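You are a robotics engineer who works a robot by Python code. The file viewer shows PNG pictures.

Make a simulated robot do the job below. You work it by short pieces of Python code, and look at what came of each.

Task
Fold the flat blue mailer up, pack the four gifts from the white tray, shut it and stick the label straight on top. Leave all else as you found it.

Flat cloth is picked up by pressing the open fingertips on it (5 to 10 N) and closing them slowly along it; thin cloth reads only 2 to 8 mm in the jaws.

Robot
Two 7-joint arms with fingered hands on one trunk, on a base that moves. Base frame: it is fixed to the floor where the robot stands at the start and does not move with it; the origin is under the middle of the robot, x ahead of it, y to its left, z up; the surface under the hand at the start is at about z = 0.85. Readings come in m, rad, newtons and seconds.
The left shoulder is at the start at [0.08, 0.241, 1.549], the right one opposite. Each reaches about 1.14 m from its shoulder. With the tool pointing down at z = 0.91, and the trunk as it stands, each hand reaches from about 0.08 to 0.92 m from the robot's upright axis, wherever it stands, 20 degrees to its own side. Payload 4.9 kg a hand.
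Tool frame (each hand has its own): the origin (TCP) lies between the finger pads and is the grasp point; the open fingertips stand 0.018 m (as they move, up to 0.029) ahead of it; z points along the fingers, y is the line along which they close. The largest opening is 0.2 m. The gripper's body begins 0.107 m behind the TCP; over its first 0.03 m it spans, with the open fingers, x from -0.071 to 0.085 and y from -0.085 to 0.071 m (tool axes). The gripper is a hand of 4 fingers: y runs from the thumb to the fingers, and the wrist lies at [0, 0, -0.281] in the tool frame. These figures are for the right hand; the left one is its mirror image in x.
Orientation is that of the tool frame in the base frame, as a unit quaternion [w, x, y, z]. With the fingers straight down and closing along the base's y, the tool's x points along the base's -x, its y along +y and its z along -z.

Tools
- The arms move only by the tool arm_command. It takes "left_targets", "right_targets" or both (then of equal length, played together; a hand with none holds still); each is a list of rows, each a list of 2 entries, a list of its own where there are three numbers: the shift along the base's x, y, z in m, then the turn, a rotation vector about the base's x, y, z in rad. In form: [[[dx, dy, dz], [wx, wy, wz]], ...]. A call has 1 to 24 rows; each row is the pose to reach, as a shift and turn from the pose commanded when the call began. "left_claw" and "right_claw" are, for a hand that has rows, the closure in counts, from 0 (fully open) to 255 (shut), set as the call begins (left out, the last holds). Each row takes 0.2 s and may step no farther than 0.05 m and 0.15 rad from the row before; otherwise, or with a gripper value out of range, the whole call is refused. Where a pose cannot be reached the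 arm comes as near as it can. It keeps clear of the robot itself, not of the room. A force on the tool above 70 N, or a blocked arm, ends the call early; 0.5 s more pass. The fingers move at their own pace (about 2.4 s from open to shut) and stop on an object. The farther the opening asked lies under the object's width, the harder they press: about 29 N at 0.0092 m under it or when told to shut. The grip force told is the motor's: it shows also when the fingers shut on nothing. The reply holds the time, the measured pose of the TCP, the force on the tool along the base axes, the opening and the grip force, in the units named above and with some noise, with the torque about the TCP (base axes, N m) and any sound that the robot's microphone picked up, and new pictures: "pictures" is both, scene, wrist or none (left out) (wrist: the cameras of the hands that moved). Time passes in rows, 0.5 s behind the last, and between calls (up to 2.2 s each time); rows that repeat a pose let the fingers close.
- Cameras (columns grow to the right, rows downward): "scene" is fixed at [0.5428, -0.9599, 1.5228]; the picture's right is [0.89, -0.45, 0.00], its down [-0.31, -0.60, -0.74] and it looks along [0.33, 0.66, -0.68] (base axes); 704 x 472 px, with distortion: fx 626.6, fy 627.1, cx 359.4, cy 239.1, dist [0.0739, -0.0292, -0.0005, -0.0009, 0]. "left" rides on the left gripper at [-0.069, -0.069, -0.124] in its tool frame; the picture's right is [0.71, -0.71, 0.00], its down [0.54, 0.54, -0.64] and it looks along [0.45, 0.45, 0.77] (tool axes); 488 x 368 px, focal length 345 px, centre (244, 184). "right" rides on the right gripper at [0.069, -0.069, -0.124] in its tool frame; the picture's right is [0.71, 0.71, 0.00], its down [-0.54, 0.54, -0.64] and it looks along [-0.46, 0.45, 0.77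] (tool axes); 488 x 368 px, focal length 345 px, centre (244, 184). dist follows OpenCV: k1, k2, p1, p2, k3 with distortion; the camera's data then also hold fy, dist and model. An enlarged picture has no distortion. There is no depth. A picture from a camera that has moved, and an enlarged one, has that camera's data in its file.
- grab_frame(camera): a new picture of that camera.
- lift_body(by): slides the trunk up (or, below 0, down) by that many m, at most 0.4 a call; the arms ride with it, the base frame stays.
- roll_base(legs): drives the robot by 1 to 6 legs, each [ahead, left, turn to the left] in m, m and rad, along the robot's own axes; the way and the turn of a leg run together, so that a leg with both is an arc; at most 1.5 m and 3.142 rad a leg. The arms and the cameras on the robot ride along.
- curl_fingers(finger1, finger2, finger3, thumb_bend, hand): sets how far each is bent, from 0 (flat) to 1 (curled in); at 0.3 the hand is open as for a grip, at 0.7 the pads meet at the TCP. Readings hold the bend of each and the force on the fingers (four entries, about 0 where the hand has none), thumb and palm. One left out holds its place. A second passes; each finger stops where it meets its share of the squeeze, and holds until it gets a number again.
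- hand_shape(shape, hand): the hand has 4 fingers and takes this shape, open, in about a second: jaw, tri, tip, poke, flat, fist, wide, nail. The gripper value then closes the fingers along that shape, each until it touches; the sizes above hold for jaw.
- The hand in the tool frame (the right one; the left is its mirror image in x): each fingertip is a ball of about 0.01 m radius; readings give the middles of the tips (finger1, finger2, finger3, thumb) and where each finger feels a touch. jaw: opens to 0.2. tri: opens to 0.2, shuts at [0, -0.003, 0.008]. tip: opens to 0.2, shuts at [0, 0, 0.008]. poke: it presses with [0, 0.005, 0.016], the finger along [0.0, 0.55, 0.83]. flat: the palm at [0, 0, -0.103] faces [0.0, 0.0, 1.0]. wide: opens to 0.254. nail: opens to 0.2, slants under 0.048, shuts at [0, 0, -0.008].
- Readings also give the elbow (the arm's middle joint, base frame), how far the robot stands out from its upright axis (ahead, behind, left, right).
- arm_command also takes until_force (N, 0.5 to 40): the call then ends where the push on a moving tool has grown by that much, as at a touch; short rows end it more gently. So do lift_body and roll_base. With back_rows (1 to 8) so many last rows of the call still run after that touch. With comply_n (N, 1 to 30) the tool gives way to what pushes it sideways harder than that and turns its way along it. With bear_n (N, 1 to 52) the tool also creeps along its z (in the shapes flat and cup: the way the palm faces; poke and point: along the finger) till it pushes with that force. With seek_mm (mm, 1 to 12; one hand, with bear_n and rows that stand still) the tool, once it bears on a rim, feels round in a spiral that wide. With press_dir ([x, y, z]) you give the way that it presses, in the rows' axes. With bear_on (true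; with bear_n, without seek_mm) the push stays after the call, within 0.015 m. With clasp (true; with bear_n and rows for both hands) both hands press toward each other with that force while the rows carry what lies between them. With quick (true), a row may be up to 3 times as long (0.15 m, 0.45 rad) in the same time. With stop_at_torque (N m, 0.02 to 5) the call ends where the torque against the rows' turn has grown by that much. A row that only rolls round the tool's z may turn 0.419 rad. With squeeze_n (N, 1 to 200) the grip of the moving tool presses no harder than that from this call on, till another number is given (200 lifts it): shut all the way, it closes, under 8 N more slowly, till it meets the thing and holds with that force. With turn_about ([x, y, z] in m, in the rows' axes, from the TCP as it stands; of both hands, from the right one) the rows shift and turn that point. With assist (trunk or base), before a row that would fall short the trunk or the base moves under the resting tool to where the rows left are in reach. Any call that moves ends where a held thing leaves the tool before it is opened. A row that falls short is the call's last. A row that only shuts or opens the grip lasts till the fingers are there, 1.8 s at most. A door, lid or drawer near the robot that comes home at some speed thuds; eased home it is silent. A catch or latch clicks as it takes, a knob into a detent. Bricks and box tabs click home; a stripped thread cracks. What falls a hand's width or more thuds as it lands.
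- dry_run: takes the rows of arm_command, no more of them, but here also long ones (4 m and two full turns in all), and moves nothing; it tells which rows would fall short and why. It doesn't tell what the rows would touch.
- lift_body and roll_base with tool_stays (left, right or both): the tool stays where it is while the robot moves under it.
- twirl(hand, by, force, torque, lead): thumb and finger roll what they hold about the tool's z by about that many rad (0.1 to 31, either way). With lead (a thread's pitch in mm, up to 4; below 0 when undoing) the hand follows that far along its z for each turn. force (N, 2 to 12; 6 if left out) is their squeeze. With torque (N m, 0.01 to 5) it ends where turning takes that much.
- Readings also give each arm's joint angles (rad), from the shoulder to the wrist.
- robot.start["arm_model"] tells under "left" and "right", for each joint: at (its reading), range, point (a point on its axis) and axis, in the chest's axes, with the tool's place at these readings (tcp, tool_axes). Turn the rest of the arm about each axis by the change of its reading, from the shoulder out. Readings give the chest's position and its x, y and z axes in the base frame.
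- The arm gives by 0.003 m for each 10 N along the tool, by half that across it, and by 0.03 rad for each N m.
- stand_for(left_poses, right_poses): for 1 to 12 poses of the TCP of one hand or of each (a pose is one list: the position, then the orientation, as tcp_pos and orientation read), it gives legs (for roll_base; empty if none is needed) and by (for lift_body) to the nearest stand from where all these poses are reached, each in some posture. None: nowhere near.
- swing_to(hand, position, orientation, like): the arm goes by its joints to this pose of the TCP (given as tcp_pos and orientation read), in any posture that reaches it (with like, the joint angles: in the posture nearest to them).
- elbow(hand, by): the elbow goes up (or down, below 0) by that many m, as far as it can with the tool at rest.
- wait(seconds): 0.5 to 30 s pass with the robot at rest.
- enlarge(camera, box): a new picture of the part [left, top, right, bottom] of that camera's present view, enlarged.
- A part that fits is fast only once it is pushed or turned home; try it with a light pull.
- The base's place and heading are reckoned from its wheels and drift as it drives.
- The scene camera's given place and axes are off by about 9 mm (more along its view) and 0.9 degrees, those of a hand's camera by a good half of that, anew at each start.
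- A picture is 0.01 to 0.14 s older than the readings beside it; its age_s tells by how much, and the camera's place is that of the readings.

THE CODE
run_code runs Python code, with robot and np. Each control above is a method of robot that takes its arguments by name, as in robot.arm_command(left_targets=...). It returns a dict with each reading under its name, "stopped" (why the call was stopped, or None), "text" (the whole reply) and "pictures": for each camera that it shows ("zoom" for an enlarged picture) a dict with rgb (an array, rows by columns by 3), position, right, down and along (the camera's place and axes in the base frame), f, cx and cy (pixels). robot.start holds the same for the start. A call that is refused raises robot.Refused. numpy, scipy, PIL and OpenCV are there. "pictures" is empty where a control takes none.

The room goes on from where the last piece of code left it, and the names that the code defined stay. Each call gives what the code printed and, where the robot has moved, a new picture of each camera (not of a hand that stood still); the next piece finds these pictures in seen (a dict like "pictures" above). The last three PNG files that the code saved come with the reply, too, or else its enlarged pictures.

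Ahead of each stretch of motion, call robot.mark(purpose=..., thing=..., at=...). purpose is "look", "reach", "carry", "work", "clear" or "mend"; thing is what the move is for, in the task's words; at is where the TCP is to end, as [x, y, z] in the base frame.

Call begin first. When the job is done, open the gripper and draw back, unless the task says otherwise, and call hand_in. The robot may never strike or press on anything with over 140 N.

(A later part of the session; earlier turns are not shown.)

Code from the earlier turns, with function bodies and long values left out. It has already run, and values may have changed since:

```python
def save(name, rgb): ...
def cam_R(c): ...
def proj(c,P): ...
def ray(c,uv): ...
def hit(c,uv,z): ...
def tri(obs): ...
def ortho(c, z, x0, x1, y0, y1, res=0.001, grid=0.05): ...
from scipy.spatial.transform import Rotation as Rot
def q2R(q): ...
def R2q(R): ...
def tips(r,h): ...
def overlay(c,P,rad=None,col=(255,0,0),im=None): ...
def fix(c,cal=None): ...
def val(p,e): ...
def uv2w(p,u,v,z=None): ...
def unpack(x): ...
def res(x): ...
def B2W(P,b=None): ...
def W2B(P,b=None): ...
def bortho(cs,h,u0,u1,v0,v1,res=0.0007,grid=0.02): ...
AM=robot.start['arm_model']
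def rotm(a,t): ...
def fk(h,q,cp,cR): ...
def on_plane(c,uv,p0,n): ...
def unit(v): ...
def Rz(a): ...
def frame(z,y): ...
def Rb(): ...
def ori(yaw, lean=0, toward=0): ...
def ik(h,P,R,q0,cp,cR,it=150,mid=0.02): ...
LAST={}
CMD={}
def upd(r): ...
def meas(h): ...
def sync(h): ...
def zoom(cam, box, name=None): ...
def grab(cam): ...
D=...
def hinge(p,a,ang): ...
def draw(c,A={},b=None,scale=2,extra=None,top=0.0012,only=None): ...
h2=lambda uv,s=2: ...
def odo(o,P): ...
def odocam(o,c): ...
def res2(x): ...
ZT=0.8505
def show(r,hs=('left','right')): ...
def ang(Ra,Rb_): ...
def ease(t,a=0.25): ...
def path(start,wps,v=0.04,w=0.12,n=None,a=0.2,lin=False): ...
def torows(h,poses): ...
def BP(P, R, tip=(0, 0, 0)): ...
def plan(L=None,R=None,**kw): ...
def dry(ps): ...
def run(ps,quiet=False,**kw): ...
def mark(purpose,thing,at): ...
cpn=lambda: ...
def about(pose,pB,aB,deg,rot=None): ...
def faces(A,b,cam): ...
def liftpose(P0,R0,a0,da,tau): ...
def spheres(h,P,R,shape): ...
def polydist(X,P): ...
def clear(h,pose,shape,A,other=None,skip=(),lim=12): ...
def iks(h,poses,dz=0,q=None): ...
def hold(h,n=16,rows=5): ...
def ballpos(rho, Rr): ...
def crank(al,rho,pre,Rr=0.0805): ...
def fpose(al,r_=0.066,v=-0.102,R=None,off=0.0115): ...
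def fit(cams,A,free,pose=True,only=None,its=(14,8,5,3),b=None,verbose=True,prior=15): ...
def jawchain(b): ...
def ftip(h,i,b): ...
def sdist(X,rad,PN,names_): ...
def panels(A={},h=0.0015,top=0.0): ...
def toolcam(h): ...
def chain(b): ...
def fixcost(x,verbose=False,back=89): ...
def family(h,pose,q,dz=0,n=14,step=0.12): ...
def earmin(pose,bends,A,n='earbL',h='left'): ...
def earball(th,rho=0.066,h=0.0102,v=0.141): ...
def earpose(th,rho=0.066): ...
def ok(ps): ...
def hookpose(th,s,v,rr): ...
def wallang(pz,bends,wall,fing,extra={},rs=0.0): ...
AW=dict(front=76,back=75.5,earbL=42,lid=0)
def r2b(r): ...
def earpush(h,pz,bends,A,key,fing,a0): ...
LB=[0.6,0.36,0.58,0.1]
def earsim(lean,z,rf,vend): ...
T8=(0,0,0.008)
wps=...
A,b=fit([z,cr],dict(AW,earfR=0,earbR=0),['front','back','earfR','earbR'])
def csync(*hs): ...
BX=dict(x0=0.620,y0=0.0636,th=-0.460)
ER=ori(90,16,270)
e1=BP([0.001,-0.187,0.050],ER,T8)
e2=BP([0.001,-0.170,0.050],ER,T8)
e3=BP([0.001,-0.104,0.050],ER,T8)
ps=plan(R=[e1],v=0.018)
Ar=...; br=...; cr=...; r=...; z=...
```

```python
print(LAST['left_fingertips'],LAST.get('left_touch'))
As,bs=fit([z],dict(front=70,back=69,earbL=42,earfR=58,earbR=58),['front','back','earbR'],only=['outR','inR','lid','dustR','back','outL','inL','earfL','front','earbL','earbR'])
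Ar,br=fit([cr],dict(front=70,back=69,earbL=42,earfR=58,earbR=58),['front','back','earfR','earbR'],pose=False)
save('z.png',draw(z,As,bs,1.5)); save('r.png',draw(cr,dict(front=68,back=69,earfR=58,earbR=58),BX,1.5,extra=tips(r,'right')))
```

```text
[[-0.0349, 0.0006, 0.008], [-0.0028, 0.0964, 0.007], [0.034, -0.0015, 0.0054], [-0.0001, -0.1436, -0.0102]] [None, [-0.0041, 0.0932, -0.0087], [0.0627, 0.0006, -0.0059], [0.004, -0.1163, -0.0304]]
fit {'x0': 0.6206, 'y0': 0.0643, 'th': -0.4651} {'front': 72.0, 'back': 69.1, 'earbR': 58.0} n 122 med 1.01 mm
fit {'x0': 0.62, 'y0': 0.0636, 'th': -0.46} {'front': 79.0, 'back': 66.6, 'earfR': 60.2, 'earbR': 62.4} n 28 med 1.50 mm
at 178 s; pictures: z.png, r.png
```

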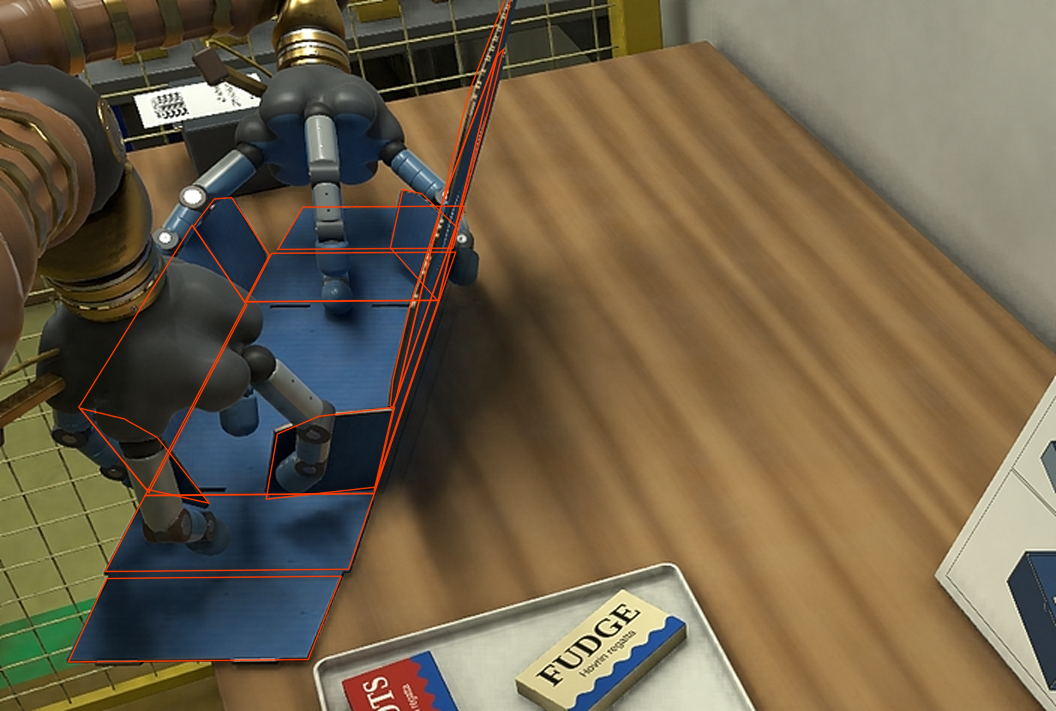

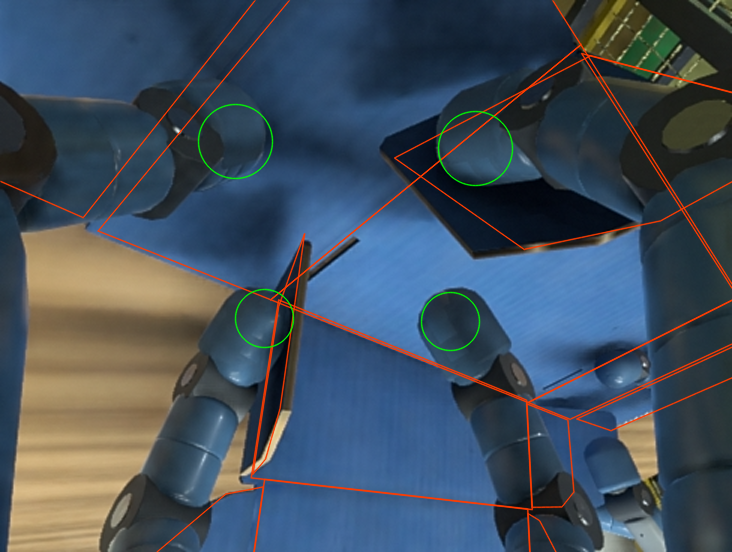

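```python
e3=BP([0.003,-0.102,0.050],ER,T8)
ps=plan(R=[e3],v=0.012)
if ok(ps):
    r=run(ps,until_force=8); show(r,('left',)); print(r.get('right_touch'))
    cr=grab('right'); z=zoom('scene',[0,0,400,310],'z.png')
    Ar,br=fit([cr],dict(front=73,back=68,earfR=128,earbR=128),['front','back','earfR','earbR'],pose=False)
    save('r.png',draw(cr,Ar,br,1.5,extra=tips(r,'right')))
```

```text
8 rows: ok
t 181.6 stopped None | sound: []
  right tcpB [   3.5 -103.6   56.7] F_B [ 0.3 -1.4 -0.6] w 0.0716 bend [0.56, 0.56, 0.56, 0.56] ff [1.0, 0.1, 0.8, 0.0, 0.0, 0.0]
    tipsB [[-41.3, -101.0, 49.4], [3.6, -57.7, 61.8], [48.4, -101.4, 50.5], [3.0, -144.5, 34.6]] q [0.68, 0.96, -2.18, 1.98, 0.67, -1.1, 0.3] elb [0.4376, -0.4844, 1.2932]
    right off by [ 0.5  0.6 -1. ] mm 0.007 rad
t 181.6 stopped None | sound: []
  left tcpB [15.  94.  51.4] F_B [-1.8  5.5 24. ] w 0.1327 bend [0.6, 0.35, 0.61, 0.13] ff [0.0, 4.5, 20.9, 0.0, 2.5, 0.1]
    tipsB [[25.5, 69.5, 75.3], [108.9, 112.8, 38.2], [6.0, 107.0, 20.8], [-123.8, 63.7, 74.5]] q [0.5, 0.04, -0.03, 1.48, 0.88, -1.97, -0.23] elb [0.3384, 0.2563, 1.1227]
[[0.0729, 0.0058, -0.0072], None, [-0.0707, 0.0062, -0.006], None]
fit {'x0': 0.62, 'y0': 0.0636, 'th': -0.46} {'front': 73.0, 'back': 64.8, 'earfR': 128.0, 'earbR': 101.0} n 22 med 1.13 mm
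at 182 s; pictures: scene, right, z.png, r.png
```

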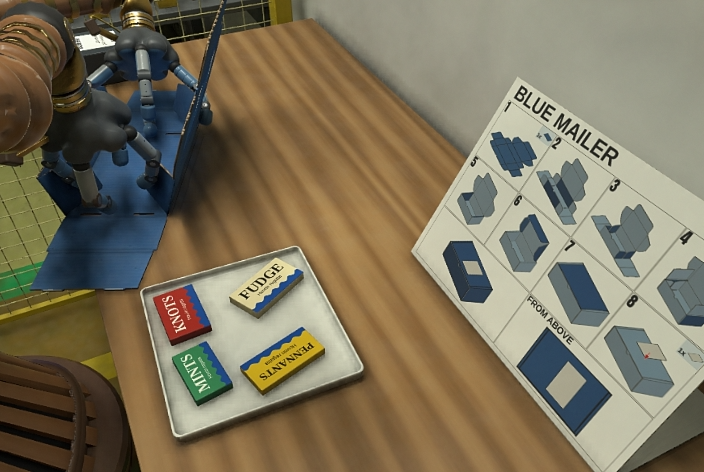

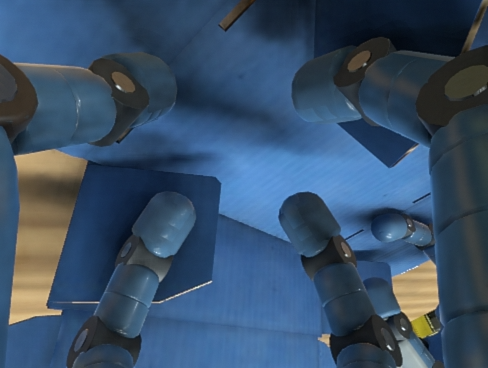

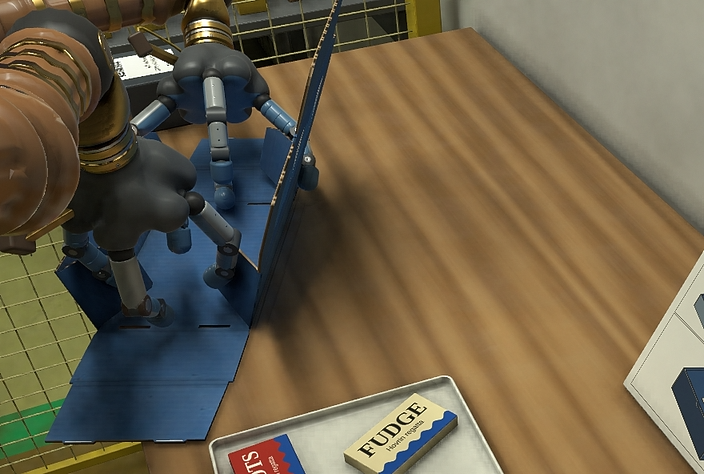

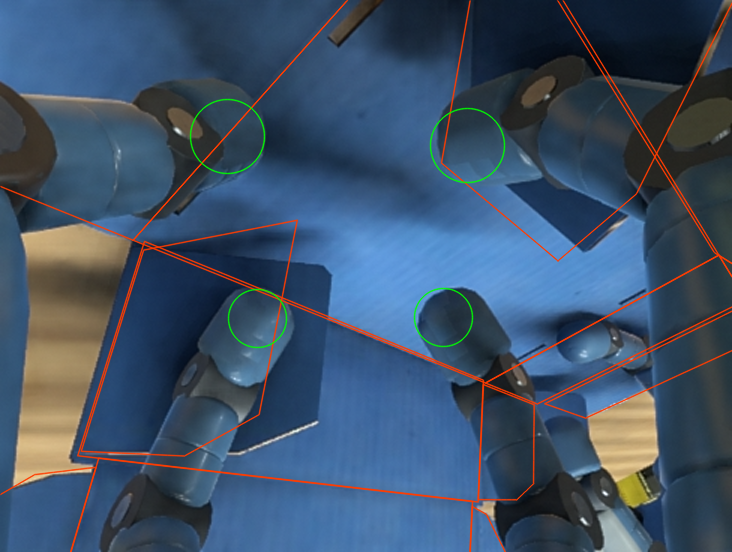

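```python
def upper(r): return np.array([0,r/np.sqrt(2),0])   # offset of the inner/upper pair from the tip centre, box axes at lean 0
def flappose(th,lam,r,uc,rho,off=0.0113,alpha=0):
    a=np.radians(th); ball=np.array([uc,-D['L2']-rho*np.cos(a)-off*np.sin(a),0.0013+rho*np.sin(a)-off*np.cos(a)])
    R=ori(45,lam,270); tipm=(np.array([r,0,0.008])+np.array([0,r,0.008]))/2
    return BP(ball,R,tipm)
def edge_clear(pz,bends):
    X,rad,N=spheres('right',*pz,bends); dx=np.maximum(0.503-X[:,0],0); dz=np.maximum(X[:,2]-ZT,0); d=np.hypot(dx,dz)-rad; i=d.argmin(); return '%s-edge %.0f'%(N[i],d[i]*1e3)
r30=0.030; b30=[r2b(r30)]*4
for lam in (90,80,70):
    pz=flappose(-3,lam,r30,-0.036,0.150)
    print(lam,edge_clear(pz,b30),[x for x in clear('right',pz,b30,{},lim=10) if 'table' not in x]); iks('right',[pz])
    ok({'right':path(CMD['right'],[BP([0,-0.25,0.06],ori(80,30,270)),pz],n=12)})
for th,lam in [(10,80),(20,78),(35,68),(50,55),(70,40),(90,25)]:
    pz=flappose(th,lam,r30,-0.036 if th<50 else -0.02,0.148)
    print(th,lam,edge_clear(pz,b30),[x for x in clear('right',pz,b30,dict(front=72,back=67,outR=th,earfR=90,earbR=90),lim=10) if 'table' not in x]); iks('right',[pz])
```

```text
90 f2.1-edge 6 ['f2.1-inR -6']
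   right dz 0 err 0.006 margin 0.00 [ 1.64  0.6  -2.57  0.98 -0.29  1.22  1.21] elbow [ 0.15 -0.46  1.18]
12 rows: ok
80 f2.1-edge 5 ['f1.1-inR -11']
   right dz 0 err 0.031 margin 0.00 [ 1.76  0.7  -2.57  1.24 -0.49  0.96  1.37] elbow [ 0.11 -0.48  1.2 ]
12 rows: right hand would fall short: row 9, 10, 11, 12 (row 9: joint 1, 3 at its end (1 is at the shoulder); short by 0.02 m and 0.14 rad; another posture of the arm reaches the last pose; with assist the robot looks for a place from which the rows are in reach)
70 f2.1-edge 4 ['f1.1-inR -12']
   right dz 0 err 0.055 margin 0.00 [ 1.78  0.8  -2.57  1.44 -0.64  0.72  1.54] elbow [ 0.09 -0.51  1.23]
12 rows: right hand would fall short: row 9, 10, 11, 12 (row 9: joint 1, 3 at its end (1 is at the shoulder); short by 0.021 m and 0.14 rad; another posture of the arm reaches the last pose; with assist the robot looks for a place from which the rows are in reach)
10 80 f3.1-edge 10 ['f1.2-inR -10']
   right dz 0 err 0.044 margin 0.00 [ 1.8   0.76 -2.57  1.38 -0.51  0.9   1.43] elbow [ 0.09 -0.5   1.22]
20 78 f3.1-edge 9 ['f1.1-inR -8']
   right dz 0 err 0.055 margin 0.00 [ 1.8   0.83 -2.57  1.51 -0.53  0.8   1.49] elbow [ 0.08 -0.52  1.24]
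35 68 f3.1-edge 26 ['f1.1-inR -7']
   right dz 0 err 0.093 margin 0.00 [ 1.61  1.03 -2.57  1.81 -0.41  0.42  1.51] elbow [ 0.12 -0.59  1.31]
50 55 f3.1-edge 62 ['f2.1-inR -6']
   right dz 0 err 0.081 margin 0.00 [ 1.31  1.21 -2.57  2.05  0.98  0.01  0.35] elbow [ 0.23 -0.64  1.38]
70 40 f3.2-edge 99 ['f2.1-inR -4']
   right dz 0 err 0.000 margin 0.08 [ 1.3   1.12 -2.49  2.24  0.6  -0.58  0.8 ] elbow [ 0.24 -0.62  1.34]
90 25 f3.2-edge 121 ['f1.1-inR -2']
   right dz 0 err 0.000 margin 0.28 [ 1.06  0.99 -2.26  2.29  0.63 -1.09  0.96] elbow [ 0.33 -0.57  1.3 ]
at 182 s; pictures: scene
```

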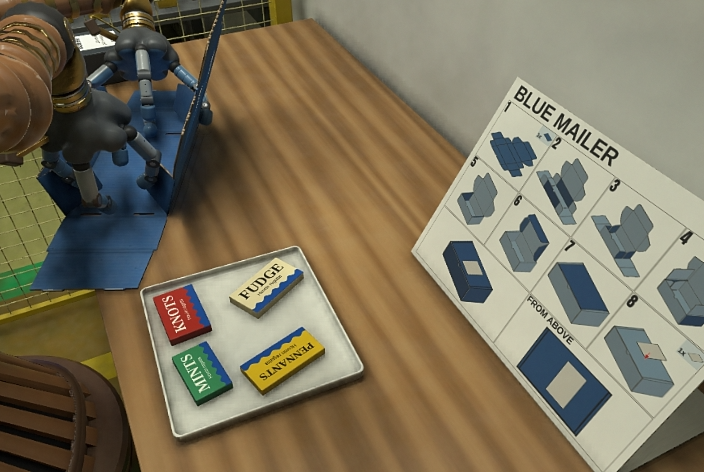

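```python
print(np.array(AM['right']['range']).round(2).tolist())
def sols(h,pose,n=14,dz=0,seed=0):
    c_,R_=cpn(); rng=np.array(AM[h]['range']); g=np.random.default_rng(seed); out=[]
    for i in range(n):
        q0=rng[:,0]+(rng[:,1]-rng[:,0])*(0.15+0.7*g.random(7)); q,e,m,pts=ik(h,*pose,q0,c_+[0,0,dz],R_,it=120)
        if e<1e-3 and not any(np.abs(q-o[0]).max()<0.4 for o in out): out.append((q,m,pts[3]))
    for q,m,e in sorted(out,key=lambda o:-o[1])[:5]: print('    ',q.round(2),'m %.2f'%m,e.round(2))
for th,lam in [(-3,85),(20,75),(50,55),(90,25)]:
    print(th,lam); sols('right',flappose(th,lam,r30,-0.036,0.148))
```

```text
[[-1.87, 1.87], [-1.15, 2.16], [-2.57, 2.57], [0.03, 2.57], [-2.86, 2.86], [-2.01, 2.01], [-3.0, 3.0]]
-3 85
     [-0.95 -0.47  0.67  1.12 -1.01  1.3   1.56] m 0.68 [ 0.08 -0.37  1.16]
     [-0.52 -0.34  0.63  1.12  1.77 -1.51 -1.49] m 0.49 [ 0.08 -0.29  1.14]
     [-0.48 -0.33  0.62  1.12 -1.4   1.53  1.65] m 0.48 [ 0.08 -0.29  1.13]
     [ 0.35 -0.22  0.23  1.12  1.34 -1.79 -1.5 ] m 0.22 [ 0.13 -0.21  1.12]
     [ 1.8   0.62 -2.56  1.12  2.61 -1.11 -1.78] m 0.01 [ 0.11 -0.45  1.18]
20 75
     [-0.43 -0.51  0.5   1.56  1.65 -1.35 -1.2 ] m 0.64 [ 0.01 -0.29  1.16]
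     [-0.38 -0.5   0.49  1.56 -1.52  1.37  1.95] m 0.64 [ 0.01 -0.29  1.16]
     [-0.79 -0.63  0.56  1.56 -1.24  1.11  1.89] m 0.52 [ 0.   -0.38  1.19]
     [ 0.14 -0.41  0.28  1.56  1.38 -1.63 -1.21] m 0.37 [ 0.05 -0.2   1.14]
50 55
     [-0.41 -0.61  0.38  2.06  1.17 -1.25 -0.66] m 0.50 [-0.03 -0.29  1.18]
     [-0.47 -0.62  0.4   2.06 -1.96  1.21  2.5 ] m 0.50 [-0.03 -0.31  1.18]
     [ 0.24 -0.53  0.07  2.06  0.99 -1.59 -0.84] m 0.42 [ 0.01 -0.15  1.16]
90 25
     [-0.34 -0.35 -0.05  2.31  0.33 -1.68 -0.06] m 0.26 [ 0.07 -0.25  1.13]
     [ 0.94  1.1  -2.32  2.31 -2.57  1.01 -1.99] m 0.25 [ 0.38 -0.57  1.34]
     [-1.47 -0.55  0.72  2.31 -2.62  1.45 -2.71] m 0.24 [ 0.15 -0.44  1.17]
     [ 0.91  1.12 -2.32  2.31  0.57 -1.    1.18] m 0.24 [ 0.38 -0.57  1.35]
     [ 0.77 -0.6  -0.77  2.31  0.03 -1.78 -0.63] m 0.22 [ 0.08 -0.03  1.18]
at 182 s; pictures: none, as the robot has not moved
```

```python
def flappose(th,lam,r,uc,rho,off=0.0113,tw=270,dzz=0):
    a=np.radians(th); ball=np.array([uc,-D['L2']-rho*np.cos(a)-off*np.sin(a),0.0013+rho*np.sin(a)-off*np.cos(a)+dzz])
    R=Rz(np.radians(tw-270))@ori(45,lam,270); tipm=(np.array([r,0,0.008])+np.array([0,r,0.008]))/2
    return BP(ball,R,tipm)
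def drytext(h,poses):
    t=robot.dry_run(**{h+'_targets':torows(h,poses)})['text'].split('\n')[0]; return t[:230]
def fullpath(lams,tws):
    w=[BP([0,-0.20,0.055],ori(88,18,270),T8),BP([-0.025,-0.30,0.05],ori(65,45,(270+tws[0])/2),T8),flappose(0,lams[0],r30,-0.036,0.19,tw=tws[0],dzz=-0.006)]
    w+=[flappose(th,l,r30,-0.036 if th<50 else -0.02,0.149,tw=t) for th,l,t in zip((-2,20,35,50,70,90),lams,tws)]
    return w
for lams,tws in [((90,78,68,55,40,25),(270,)*6),((80,70,55,40,28,20),(270,)*6),((70,55,42,32,22,15),(270,)*6),((85,72,60,48,35,22),(255,255,258,262,266,270)),((85,72,60,48,35,22),(240,242,248,255,263,270)),((85,72,60,48,35,22),(285,283,280,276,272,270))]:
    w=fullpath(lams,tws); p=path(CMD['right'],w,n=24,a=0,lin=True)
    print(lams,tws,drytext('right',p))
family('right',meas('right'),LAST['right_joint angles'])
```

```text
(90, 78, 68, 55, 40, 25) (270, 270, 270, 270, 270, 270) right hand would fall short: row 8, 9, 10, 11, 12, 13, 16, 17, 18, 19, 20, 21, 22, 23, 24 (row 8: joint 1, 3 at its end (1 is at the shoulder); short by 0.008 m and 0.07 rad; another posture of the arm reaches the last pose; with 
(80, 70, 55, 40, 28, 20) (270, 270, 270, 270, 270, 270) right hand would fall short: row 8, 9, 10, 11, 12, 13, 14, 15, 16, 17, 18, 19, 20 (row 8: joint 1, 3 at its end (1 is at the shoulder); short by 0.005 m and 0.035 rad; another posture of the arm reaches the last pose; with assist 
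(70, 55, 42, 32, 22, 15) (270, 270, 270, 270, 270, 270) right hand would fall short: row 9, 10, 11, 12, 13, 14, 15, 16, 17, 18, 19 (row 9: joint 1, 3 at its end (1 is at the shoulder); short by 0.009 m and 0.052 rad; another posture of the arm reaches the last pose; with assist the rob
(85, 72, 60, 48, 35, 22) (255, 255, 258, 262, 266, 270) right hand would fall short: row 6, 7, 8, 9, 10, 11, 12, 13, 14, 15, 16, 17, 18, 19, 20, 21 (row 6: joint 3 at its end (1 is at the shoulder); short by 0.012 m and 0.07 rad; another posture of the arm reaches the last pose; with a
(85, 72, 60, 48, 35, 22) (240, 242, 248, 255, 263, 270) right hand would fall short: row 5, 6, 7, 8, 9, 10, 11, 12, 13, 14, 15, 16, 17, 18, 19, 20, 21 (row 5: joint 3 at its end (1 is at the shoulder); short by 0.011 m and 0.052 rad; another posture of the arm reaches the last pose; wi
(85, 72, 60, 48, 35, 22) (285, 283, 280, 276, 272, 270) every row is in reach
    [ 1.87  0.2  -2.53  1.96  0.27 -1.57 -0.59] m 0.00 [ 0.18 -0.29  1.12]
    [ 1.87  0.2  -2.53  1.96  0.27 -1.57 -0.59] m 0.00 [ 0.18 -0.29  1.12]
    [ 1.87  0.2  -2.53  1.96  0.27 -1.57 -0.59] m 0.00 [ 0.18 -0.29  1.12]
    [ 1.87  0.2  -2.53  1.96  0.27 -1.57 -0.59] m 0.00 [ 0.18 -0.29  1.12]
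    [ 0.19  1.44 -2.51  1.96  0.62 -0.64  1.03] m 0.06 [ 0.6  -0.38  1.48]
    [ 1.66  0.24 -2.37  1.96  0.31 -1.55 -0.53] m 0.19 [ 0.19 -0.31  1.13]
    [ 0.49  1.18 -2.29  1.96  0.71 -0.9   0.56] m 0.27 [ 0.52 -0.46  1.37]
    [ 0.59  1.07 -2.23  1.96  0.7  -1.    0.41] m 0.34 [ 0.48 -0.48  1.33]
    [ 1.31  0.36 -2.16  1.96  0.4  -1.49 -0.37] m 0.41 [ 0.23 -0.37  1.14]
    [ 1.16  0.46 -2.11  1.96  0.47 -1.44 -0.26] m 0.46 [ 0.26 -0.4   1.16]
    [ 1.02  0.58 -2.09  1.96  0.53 -1.37 -0.13] m 0.48 [ 0.3  -0.43  1.18]
at 182 s; pictures: scene
```

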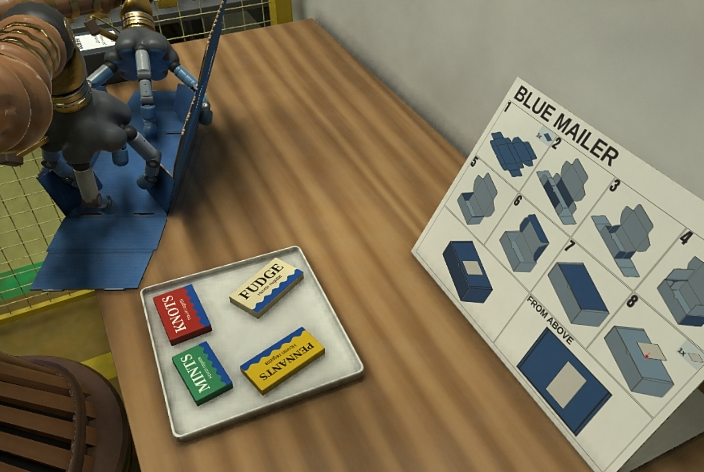

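```python
def fullpath(lams,tws,uc,r=r30,rho=0.147):
    w=[BP([0,-0.205,0.055],ori(88,18,275),T8),BP([-0.035,-0.305,0.055],Rz(np.radians(tws[0]-270))@ori(58,45,270),T8),flappose(0,lams[0],r,uc-0.012,0.19,tw=tws[0],dzz=-0.006)]
    w+=[flappose(th,l,r,u_,rho,tw=t) for th,l,t,u_ in zip((-2.5,20,35,50,70,90),lams,tws,(uc,uc,uc,uc*0.85,uc*0.55,-0.012))]
    return w
for lams,tws,uc in [((85,72,60,48,35,22),(285,283,280,276,272,270),-0.056),((85,72,60,48,35,22),(282,282,280,277,273,270),-0.052),((80,70,58,46,33,22),(288,286,283,279,274,270),-0.058)]:
    w=fullpath(lams,tws,uc); p=path(CMD['right'],w,n=24,a=0,lin=True)
    print(lams,tws,drytext('right',p))
    for pz,th in zip(w[1:],(0,0,0,20,35,50,70,90)):
        print('    ',edge_clear(pz,b30),[x for x in clear('right',pz,b30,dict(front=72,back=67,outR=th,earfR=90,earbR=90),lim=10) if 'table' not in x],(W2B(np.array([pz[0]+pz[1]@ftip('right',i,b30[0]) for i in (0,1)]))*1e3).round().tolist())
```

```text
(85, 72, 60, 48, 35, 22) (285, 283, 280, 276, 272, 270) every row is in reach
     f3.2-edge 41 [] [[-62.0, -301.0, 66.0], [-24.0, -284.0, 73.0]]
     f3.0-edge 38 [] [[-88.0, -326.0, -16.0], [-48.0, -316.0, -16.0]]
     f3.0-edge 8 ['f2.1-inR -11'] [[-76.0, -283.0, -16.0], [-36.0, -272.0, -16.0]]
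     f3.0-edge 12 ['f2.2-inR -11'] [[-77.0, -278.0, 41.0], [-35.0, -268.0, 41.0]]
     f3.1-edge 36 ['f2.2-inR -11'] [[-77.0, -262.0, 76.0], [-35.0, -254.0, 76.0]]
     f3.2-edge 68 ['f2.1-inR -11'] [[-69.0, -236.0, 107.0], [-27.0, -232.0, 107.0]]
     f3.2-edge 101 ['f2.1-inR -8'] [[-52.0, -193.0, 136.0], [-10.0, -191.0, 136.0]]
     f3.2-edge 122 ['f1.1-inR -4'] [[-33.0, -142.0, 148.0], [9.0, -142.0, 148.0]]
(85, 72, 60, 48, 35, 22) (282, 282, 280, 277, 273, 270) every row is in reach
     f3.2-edge 42 [] [[-62.0, -299.0, 66.0], [-23.0, -284.0, 73.0]]
     f3.0-edge 39 [] [[-85.0, -325.0, -16.0], [-43.0, -317.0, -16.0]]
     f3.0-edge 8 ['f2.1-inR -11'] [[-73.0, -282.0, -16.0], [-31.0, -273.0, -16.0]]
     f3.0-edge 10 ['f2.2-inR -11'] [[-73.0, -277.0, 41.0], [-31.0, -269.0, 41.0]]
     f3.1-edge 34 ['f2.2-inR -11'] [[-73.0, -262.0, 76.0], [-31.0, -254.0, 76.0]]
     f3.2-edge 67 ['f2.2-inR -11'] [[-65.0, -237.0, 107.0], [-23.0, -232.0, 107.0]]
     f3.2-edge 101 ['f2.1-inR -8'] [[-50.0, -193.0, 136.0], [-7.0, -191.0, 136.0]]
     f3.2-edge 122 ['f1.1-inR -4'] [[-33.0, -142.0, 148.0], [9.0, -142.0, 148.0]]
(80, 70, 58, 46, 33, 22) (288, 286, 283, 279, 274, 270) every row is in reach
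     f3.2-edge 41 [] [[-63.0, -302.0, 66.0], [-25.0, -283.0, 73.0]]
     f3.0-edge 37 [] [[-90.0, -328.0, -16.0], [-50.0, -314.0, -16.0]]
     f3.0-edge 7 ['f2.1-inR -13'] [[-78.0, -284.0, -16.0], [-38.0, -271.0, -16.0]]
     f3.0-edge 9 ['f2.2-inR -10'] [[-78.0, -279.0, 41.0], [-38.0, -267.0, 41.0]]
     f3.1-edge 37 ['f2.2-inR -10'] [[-79.0, -263.0, 76.0], [-37.0, -253.0, 76.0]]
     f3.2-edge 69 ['f2.2-inR -11'] [[-70.0, -237.0, 107.0], [-28.0, -231.0, 107.0]]
     f3.2-edge 102 ['f2.1-inR -9'] [[-53.0, -193.0, 136.0], [-11.0, -190.0, 136.0]]
     f3.2-edge 122 ['f1.1-inR -4'] [[-33.0, -142.0, 148.0], [9.0, -142.0, 148.0]]
at 182 s; pictures: scene
```

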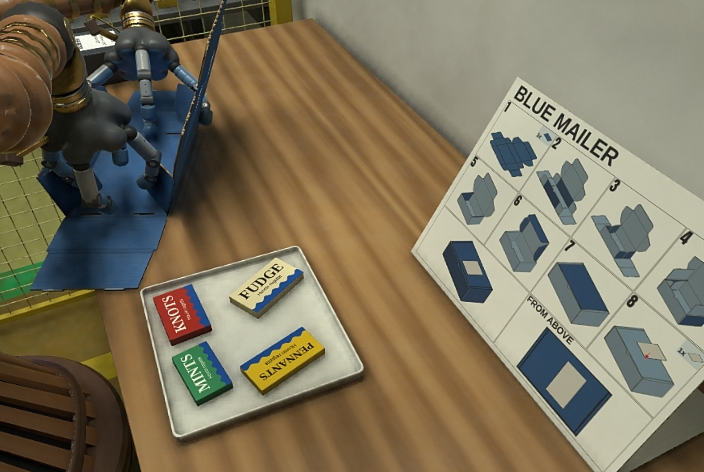

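```python
lams,tws,uc=(85,72,60,48,35,22),(283,283,280,277,273,270),-0.055
AN=dict(front=72,back=67,earfR=63,earbR=62,earbL=42)
w0=BP([0,-0.215,0.056],ori(88,18,275),T8)
w1=BP([-0.035,-0.318,0.055],Rz(np.radians(13))@ori(58,48,270),T8)
w2=flappose(0,lams[0],r30,uc-0.012,0.204,tw=tws[0],dzz=-0.017)
w3=flappose(0,lams[0],r30,uc,0.150,tw=tws[0],dzz=-0.017)
pa=path(CMD['right'],[w0],v=0.022)
pb=path(w0,[w1,w2,w3],v=[0.035,0.03,0.014],w=0.12)
for i,pz in enumerate(pb):
    bb=[r2b(max(0.030,0.046-0.005*i))]*4; print(i,edge_clear(pz,bb),[x for x in clear('right',pz,bb,AN,lim=14) if 'table' not in x])
print(len(pa),len(pb),drytext('right',pa[1::2]+pb) if len(pa[1::2]+pb)<=24 else drytext('right',pa[-1:]+pb))
```

```text
0 f4.2-edge 31 []
1 f4.2-edge 33 []
2 f4.2-edge 36 []
3 f3.2-edge 41 []
4 f3.2-edge 39 []
5 f3.2-edge 40 []
6 f3.1-edge 44 []
7 f3.1-edge 39 []
8 f3.0-edge 28 []
9 f3.0-edge 29 []
10 f3.0-edge 37 ['f2.2-inR 13']
11 f3.0-edge 43 []
12 f2.0-edge 45 []
13 f2.0-edge 42 []
14 f2.0-edge 35 []
15 f2.0-edge 26 ['f2.1-inR 9']
16 f2.0-edge 18 ['f2.1-inR 1']
17 f2.0-edge 12 ['f2.1-inR -3']
18 f2.0-edge 10 ['f2.1-inR -5']
7 19 every row is in reach
at 182 s; pictures: scene
```

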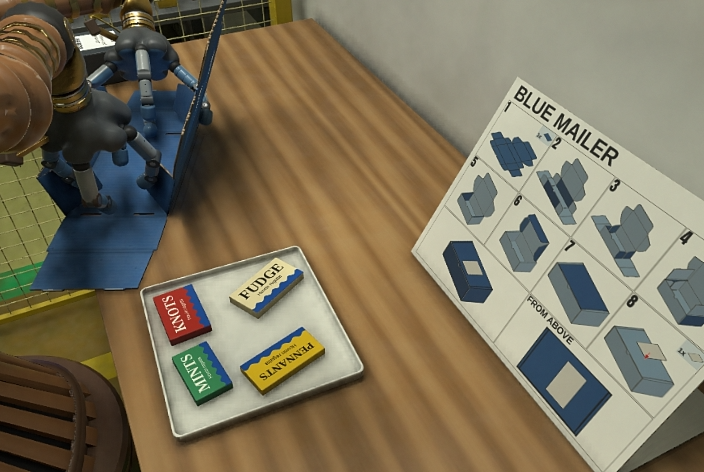

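```python
w2=flappose(0,lams[0],r30,uc-0.012,0.204,tw=tws[0],dzz=-0.020)
w3=flappose(0,lams[0],r30,uc-0.002,0.151,tw=tws[0],dzz=-0.024)
pb=path(w0,[w1,w2,w3],v=[0.035,0.03,0.014],w=0.12)
mark('clear','right ears of the mailer',w0[0])
r=run({'right':pa},pictures='wrist'); cr0=r['pictures']['right']
Ar,br=fit([cr0],AN,['front','back','earfR','earbR'],pose=False); save('r0.png',draw(cr0,Ar,br,1.5))
if ok({'right':pb}):
    mark('reach','right side wall of the mailer',w3[0])
    r=run({'right':pb},right_claw=215); show(r,('left',))
    z=zoom('scene',[0,0,470,400]); As,bs=fit([z],AN,['front','back','earfR','earbR','outR']); save('z.png',draw(z,As,bs,1.3,extra=tips(r,'right')))
```

```text
t 183.4 stopped None | sound: []
  right tcpB [   1.5 -217.4   62.1] F_B [ 0.7  1.  -0.3] w 0.0714 bend [0.55, 0.56, 0.56, 0.56] ff [0.0, 0.0, 0.0, 0.0, 0.0, 0.0]
    tipsB [[-44.5, -213.7, 56.1], [3.0, -171.7, 68.6], [47.0, -215.8, 53.0], [-0.9, -257.5, 38.7]] q [0.96, 1.1, -2.38, 2.12, 0.66, -0.95, 0.25] elb [0.3711, -0.5723, 1.3398]
    right off by [ 1.3  0.  -1.5] mm 0.009 rad
fit {'x0': 0.62, 'y0': 0.0636, 'th': -0.46} {'front': 72.0, 'back': 67.4, 'earfR': 63.0, 'earbR': 58.7} n 41 med 0.70 mm
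19 rows: ok
t 187.4 stopped None | sound: []
  right tcpB [ -56.1 -290.9  -53.6] F_B [0.  0.2 0.2] w 0.0392 bend [0.62, 0.62, 0.62, 0.62] ff [0.0, 0.1, 0.0, 0.0, 0.0, 0.0]
    tipsB [[-78.9, -286.5, -33.6], [-38.3, -277.0, -33.5], [-36.2, -280.3, -75.3], [-78.1, -290.2, -75.6]] q [1.68, 0.55, -2.4, 0.97, 2.39, -1.31, -1.73] elb [0.1515, -0.4419, 1.1715]
    right off by [-1.3  0.6  0.8] mm 0.007 rad
t 187.4 stopped None | sound: []
  left tcpB [16.2 93.9 50.2] F_B [-2.7  6.5 24.2] w 0.1295 bend [0.6, 0.36, 0.62, 0.32] ff [0.0, 3.9, 22.1, 0.1, 2.0, 0.0]
    tipsB [[26.6, 69.2, 74.0], [109.3, 111.5, 37.9], [7.3, 107.1, 20.1], [-117.9, 65.1, 71.8]] q [0.5, 0.04, -0.03, 1.47, 0.88, -1.97, -0.23] elb [0.3404, 0.2583, 1.1257]
fit {'x0': 0.6176, 'y0': 0.0608, 'th': -0.4679} {'front': 78.8, 'back': 70.4, 'earfR': 90.0, 'earbR': 61.3, 'outR': 1.1} n 213 med 0.74 mm
at 187 s; pictures: scene, right, left, r0.png, z.png
```

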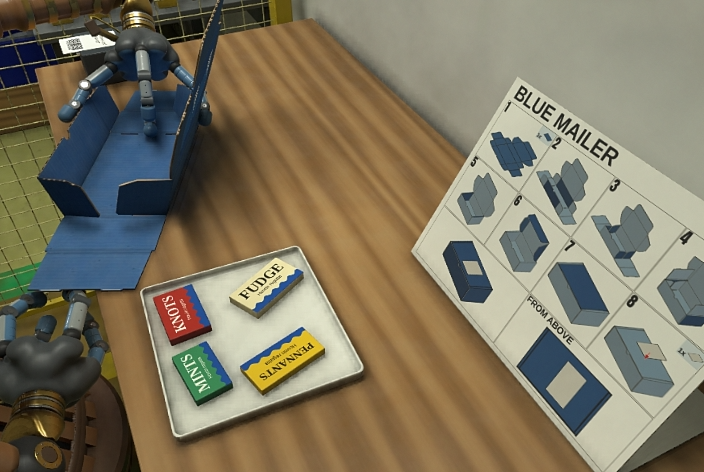

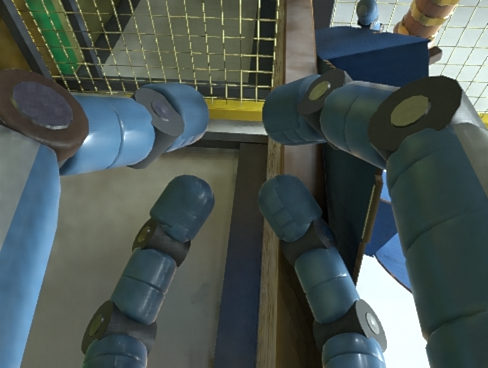

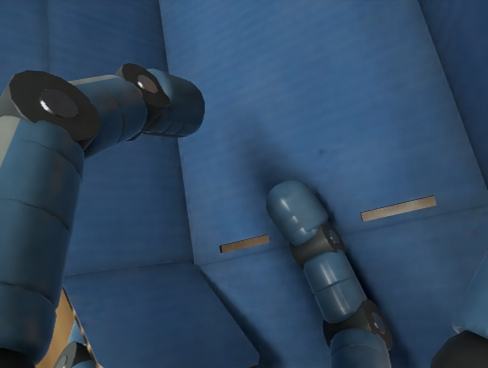

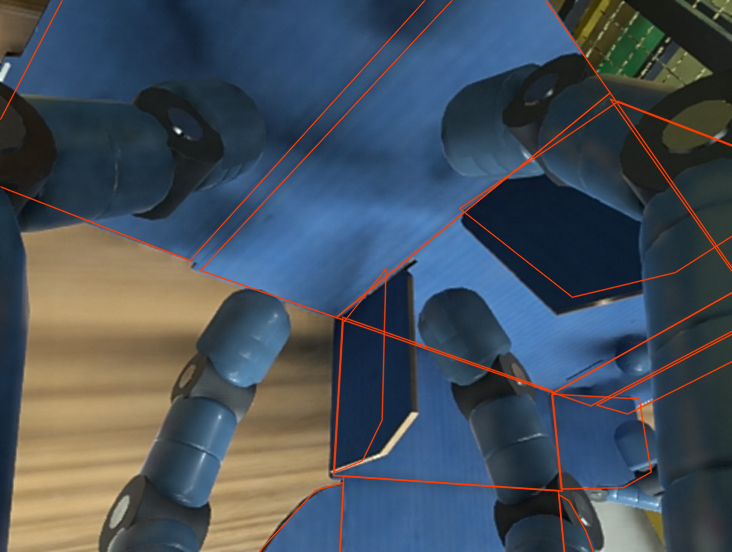

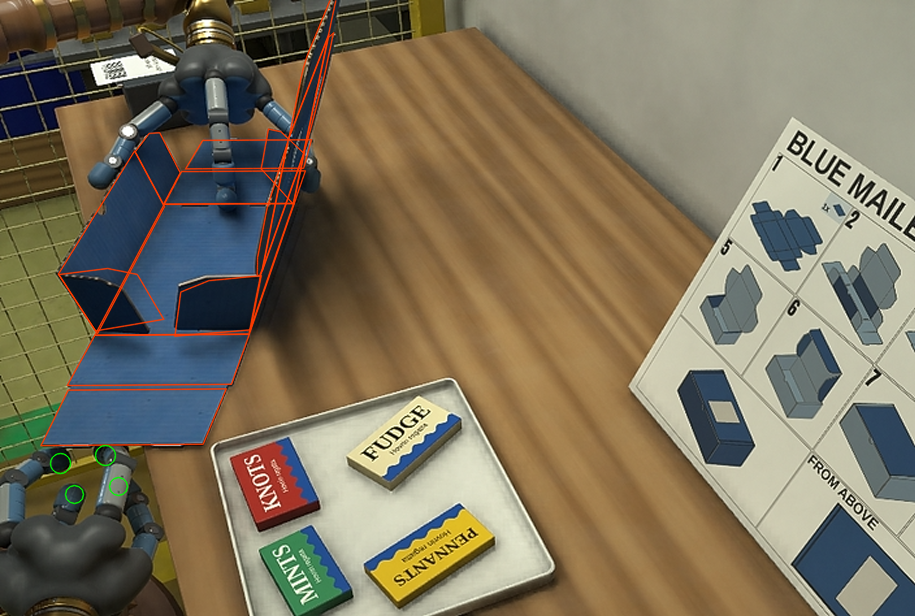

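```python
def fp(th,rho=0.150):
    T=(-2.5,20,35,50,70,90)
    return flappose(th,np.interp(th,T,lams),np.interp(th,T,[r30]*6),np.interp(th,T,(uc-0.002,uc-0.002,uc,uc*0.85,uc*0.55,-0.012)),rho,tw=np.interp(th,T,tws))
wps=[fp(t) for t in(-2.5,9,20,30)]
ps=plan(R=wps,v=0.016,w=0.08)
for pz in ps['right'][::2]: print(edge_clear(pz,b30),end='; ')
if ok(ps):
    mark('work','right side wall of the mailer',wps[-1][0])
    r=run(ps); show(r,('left',)); print(r.get('right_touch'),r.get('left_touch'))
    z=zoom('scene',[0,0,470,400],'z0.png'); As,bs=fit([z],dict(AN,front=77,back=69,earfR=66,earbR=66,outR=34),['front','back','earbR','outR','tilt','rollR']); save('z.png',draw(z,As,bs,1.3,extra=tips(r,'right')))
```

```text
f2.0-edge 12; f3.0-edge 14; f3.0-edge 15; f3.0-edge 15; f3.0-edge 26; 9 rows: ok
t 189.6 stopped None | sound: []
  right tcpB [ -52.3 -282.7   50.4] F_B [-0.9 -0.6 -0.2] w 0.0395 bend [0.62, 0.62, 0.62, 0.62] ff [0.0, 1.0, 0.0, 0.0, 0.0, 0.1]
    tipsB [[-76.3, -271.1, 65.7], [-35.4, -262.9, 65.7], [-30.6, -280.7, 28.0], [-72.7, -289.4, 27.8]] q [1.82, 0.9, -2.56, 1.79, 1.97, -0.75, -1.09] elb [0.0649, -0.5404, 1.2627]
    right off by [ 0.2  0.  -0.6] mm 0.008 rad
t 189.6 stopped None | sound: []
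  left tcpB [16.2 93.6 50.2] F_B [-1.2  6.  22.9] w 0.1295 bend [0.6, 0.36, 0.62, 0.32] ff [0.0, 3.9, 21.1, 0.0, 2.1, 0.0]
    tipsB [[26.6, 69.0, 74.1], [109.3, 111.0, 37.7], [8.4, 106.3, 21.6], [-117.9, 65.3, 72.1]] q [0.5, 0.04, -0.03, 1.47, 0.88, -1.97, -0.23] elb [0.3436, 0.2556, 1.1229]
[None, [0.006, 0.0628, -0.0162], None, None] [None, [-0.0032, 0.0904, -0.009], [0.0621, 0.0002, -0.0057], [0.0025, -0.1113, -0.034]]
fit {'x0': 0.6183, 'y0': 0.0659, 'th': -0.4765} {'front': 77.9, 'back': 70.3, 'earbR': 44.4, 'outR': 32.4, 'tilt': -0.8, 'rollR': 8.5} n 207 med 0.85 mm
at 190 s; pictures: scene, right, z0.png, z.png
```

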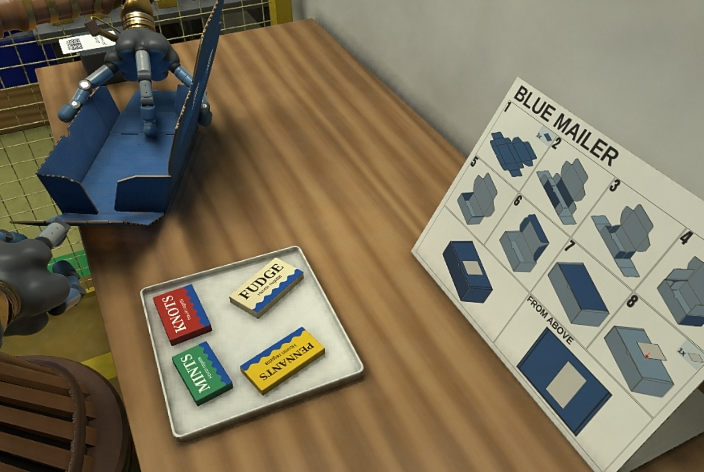

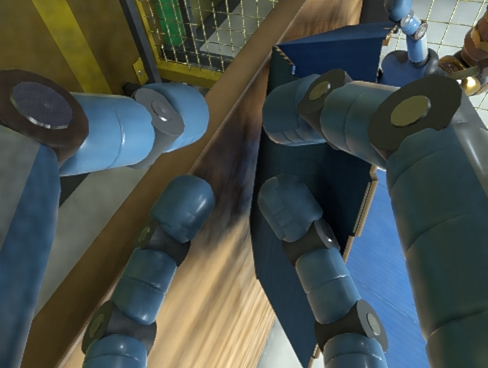

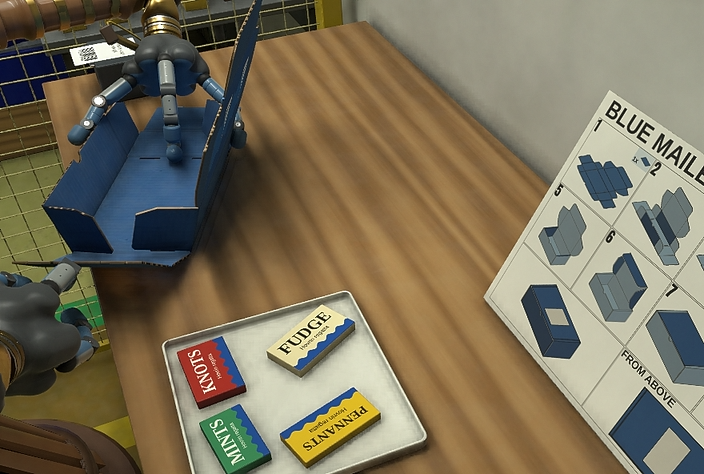

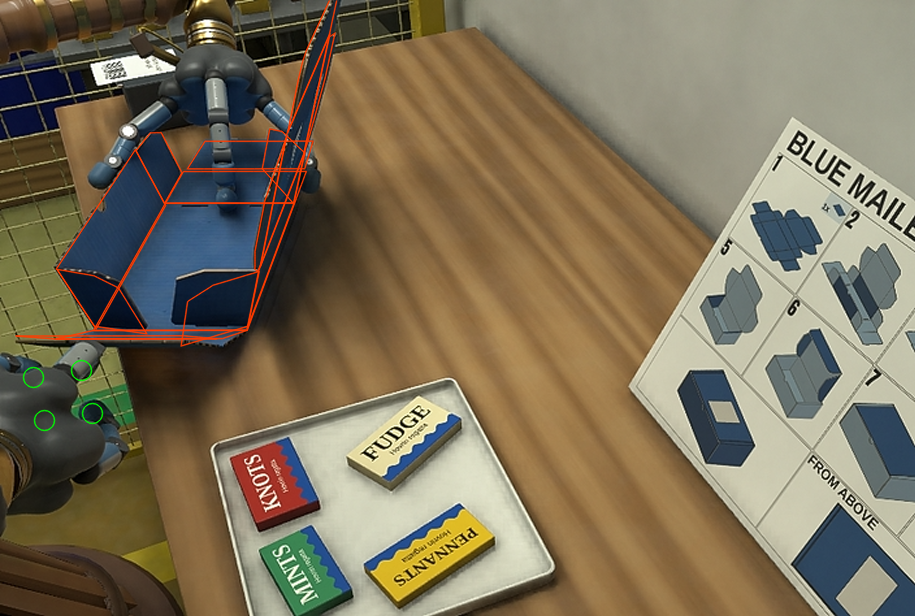

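```python
wps=[fp(t,0.149) for t in(40,50,62)]
ps=plan(R=wps,v=0.018,w=0.10)
if ok(ps):
    r=run(ps); show(r,('left',)); print(r.get('right_touch'),r.get('left_touch'))
    z=zoom('scene',[0,0,400,310],'z0.png'); cl=grab('left'); save('l.png',cl['rgb'])
```

```text
7 rows: ok
t 191.4 stopped None | sound: []
  right tcpB [ -35.2 -231.6  119.9] F_B [-0.1 -0.7 -0.8] w 0.0396 bend [0.62, 0.62, 0.62, 0.62] ff [0.1, 0.9, 0.1, 0.0, 0.0, 0.0]
    tipsB [[-58.1, -212.6, 127.5], [-15.3, -208.0, 127.6], [-12.8, -241.0, 100.2], [-55.7, -244.9, 100.5]] q [1.59, 0.97, -2.48, 2.24, 0.87, -0.77, 0.26] elb [0.1364, -0.5833, 1.2902]
    right off by [-0.1  0.6 -0.1] mm 0.009 rad
t 191.4 stopped None | sound: []
  left tcpB [16.4 93.5 50. ] F_B [-0.6  7.  23. ] w 0.1294 bend [0.6, 0.36, 0.62, 0.32] ff [0.1, 4.6, 21.4, 0.0, 1.7, 0.0]
    tipsB [[26.7, 68.9, 73.9], [109.5, 111.0, 37.7], [7.8, 106.7, 21.9], [-117.8, 64.9, 71.6]] q [0.5, 0.04, -0.03, 1.47, 0.88, -1.97, -0.23] elb [0.3423, 0.2571, 1.1253]
[None, [0.0058, 0.058, -0.006], None, None] [None, [-0.0037, 0.091, -0.0095], [0.0618, 0.0006, -0.0057], [0.0023, -0.113, -0.0341]]
at 191 s; pictures: scene, right, z0.png, l.png
```

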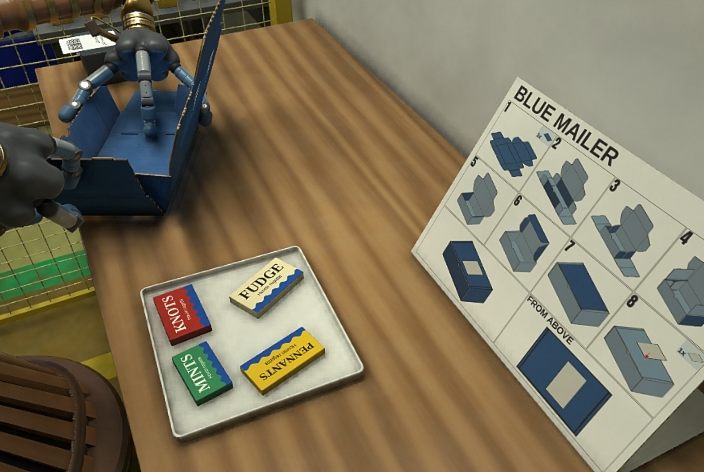

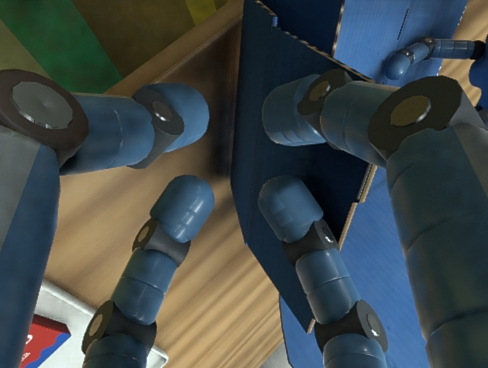

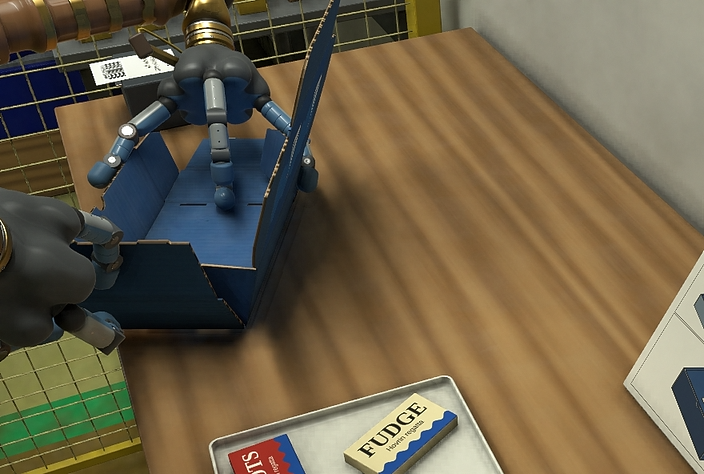

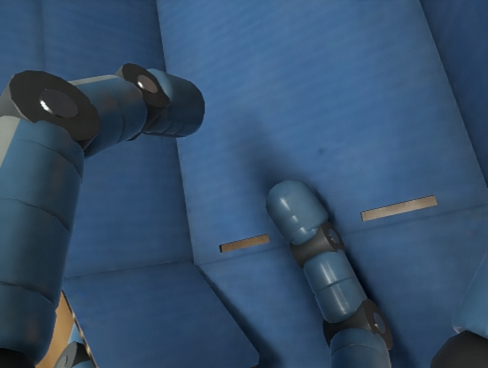

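```python
RO=0.0545
wps=[flappose(75,34,0.040,-0.026,0.147,tw=272),flappose(92,20,RO,-0.010,0.144,tw=270)]
ps=plan(R=wps,v=0.018,w=0.10)
print(clear('right',wps[-1],[r2b(RO)]*4,dict(front=89,back=90,outR=92,earfR=90,earbR=90),other=('left',meas('left'),LB),lim=25))
if ok(ps):
    r=run(ps,right_claw=166)
    mark('work','front and back walls of the mailer',meas('left')[0])
    r=upd(robot.curl_fingers(finger2=0.42,thumb_bend=0.28,hand='left')); show(r); print(r.get('right_touch'),r.get('left_touch'))
    z=zoom('scene',[0,0,400,310],'z0.png'); cr=grab('right')
    As,bs=fit([z],dict(front=84,back=86,earfR=90,earbR=90,earbL=42,outR=88,rollR=8),['front','back','outR','rollR','lid']); save('z.png',draw(z,As,bs,1.3,extra=tips(r,'right')))
```

```text
['f2.0-lid 24', 'f2.0-dustR 19', 'f1.2-inR -0', 'hands f2.2-f1.1 198']
6 rows: ok
t 193.0 stopped None | sound: []
  right tcpB [  -9.7 -176.8  140.2] F_B [ 0.1 -0.2  0.3] w 0.0881 bend [0.52, 0.51, 0.52, 0.53] ff [0.1, 0.7, 0.0, 0.0, 0.0, 0.0]
    tipsB [[-48.2, -137.9, 146.1], [29.4, -135.8, 145.9], [28.4, -209.3, 119.5], [-48.2, -210.7, 119.3]] q [1.33, 0.7, -2.23, 2.27, 0.6, -1.42, 0.62] elb [0.2294, -0.4947, 1.2132]
    right off by [ 0.3 -0.6  0.3] mm 0.005 rad
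t 194.3 stopped None | sound: []
  left tcpB [16.4 93.6 49.6] F_B [ 1.2  6.1 23.3] w 0.121 bend [0.6, 0.39, 0.62, 0.31] ff [0.0, 4.6, 19.7, 0.0, 1.8, 0.1]
    tipsB [[26.5, 69.0, 73.6], [103.4, 109.0, 36.1], [7.2, 105.6, 21.2], [-109.5, 61.6, 65.5]] q [0.5, 0.04, -0.03, 1.47, 0.88, -1.97, -0.24] elb [0.3423, 0.2571, 1.1253]
  right tcpB [  -9.9 -176.3  140. ] F_B [-1.  -0.8  0.5] w 0.0869 bend [0.52, 0.53, 0.52, 0.53] ff [0.0, 0.7, 0.1, 0.1, 0.1, 0.0]
    tipsB [[-48.5, -137.5, 145.7], [27.7, -138.1, 146.3], [28.4, -208.8, 119.4], [-48.2, -210.3, 119.0]] q [1.33, 0.7, -2.23, 2.27, 0.6, -1.42, 0.62] elb [0.2294, -0.4947, 1.2132]
[None, [0.0061, 0.0784, -0.0059], None, None] [None, [-0.0012, 0.0842, -0.0031], [0.0621, -0.0017, -0.0063], [0.0016, -0.1011, -0.0389]]
fit {'x0': 0.6184, 'y0': 0.0616, 'th': -0.4815} {'front': 86.3, 'back': 75.3, 'outR': 94.6, 'rollR': -3.3, 'lid': 11.9} n 57 med 0.59 mm
at 194 s; pictures: scene, right, left, z0.png, z.png
```

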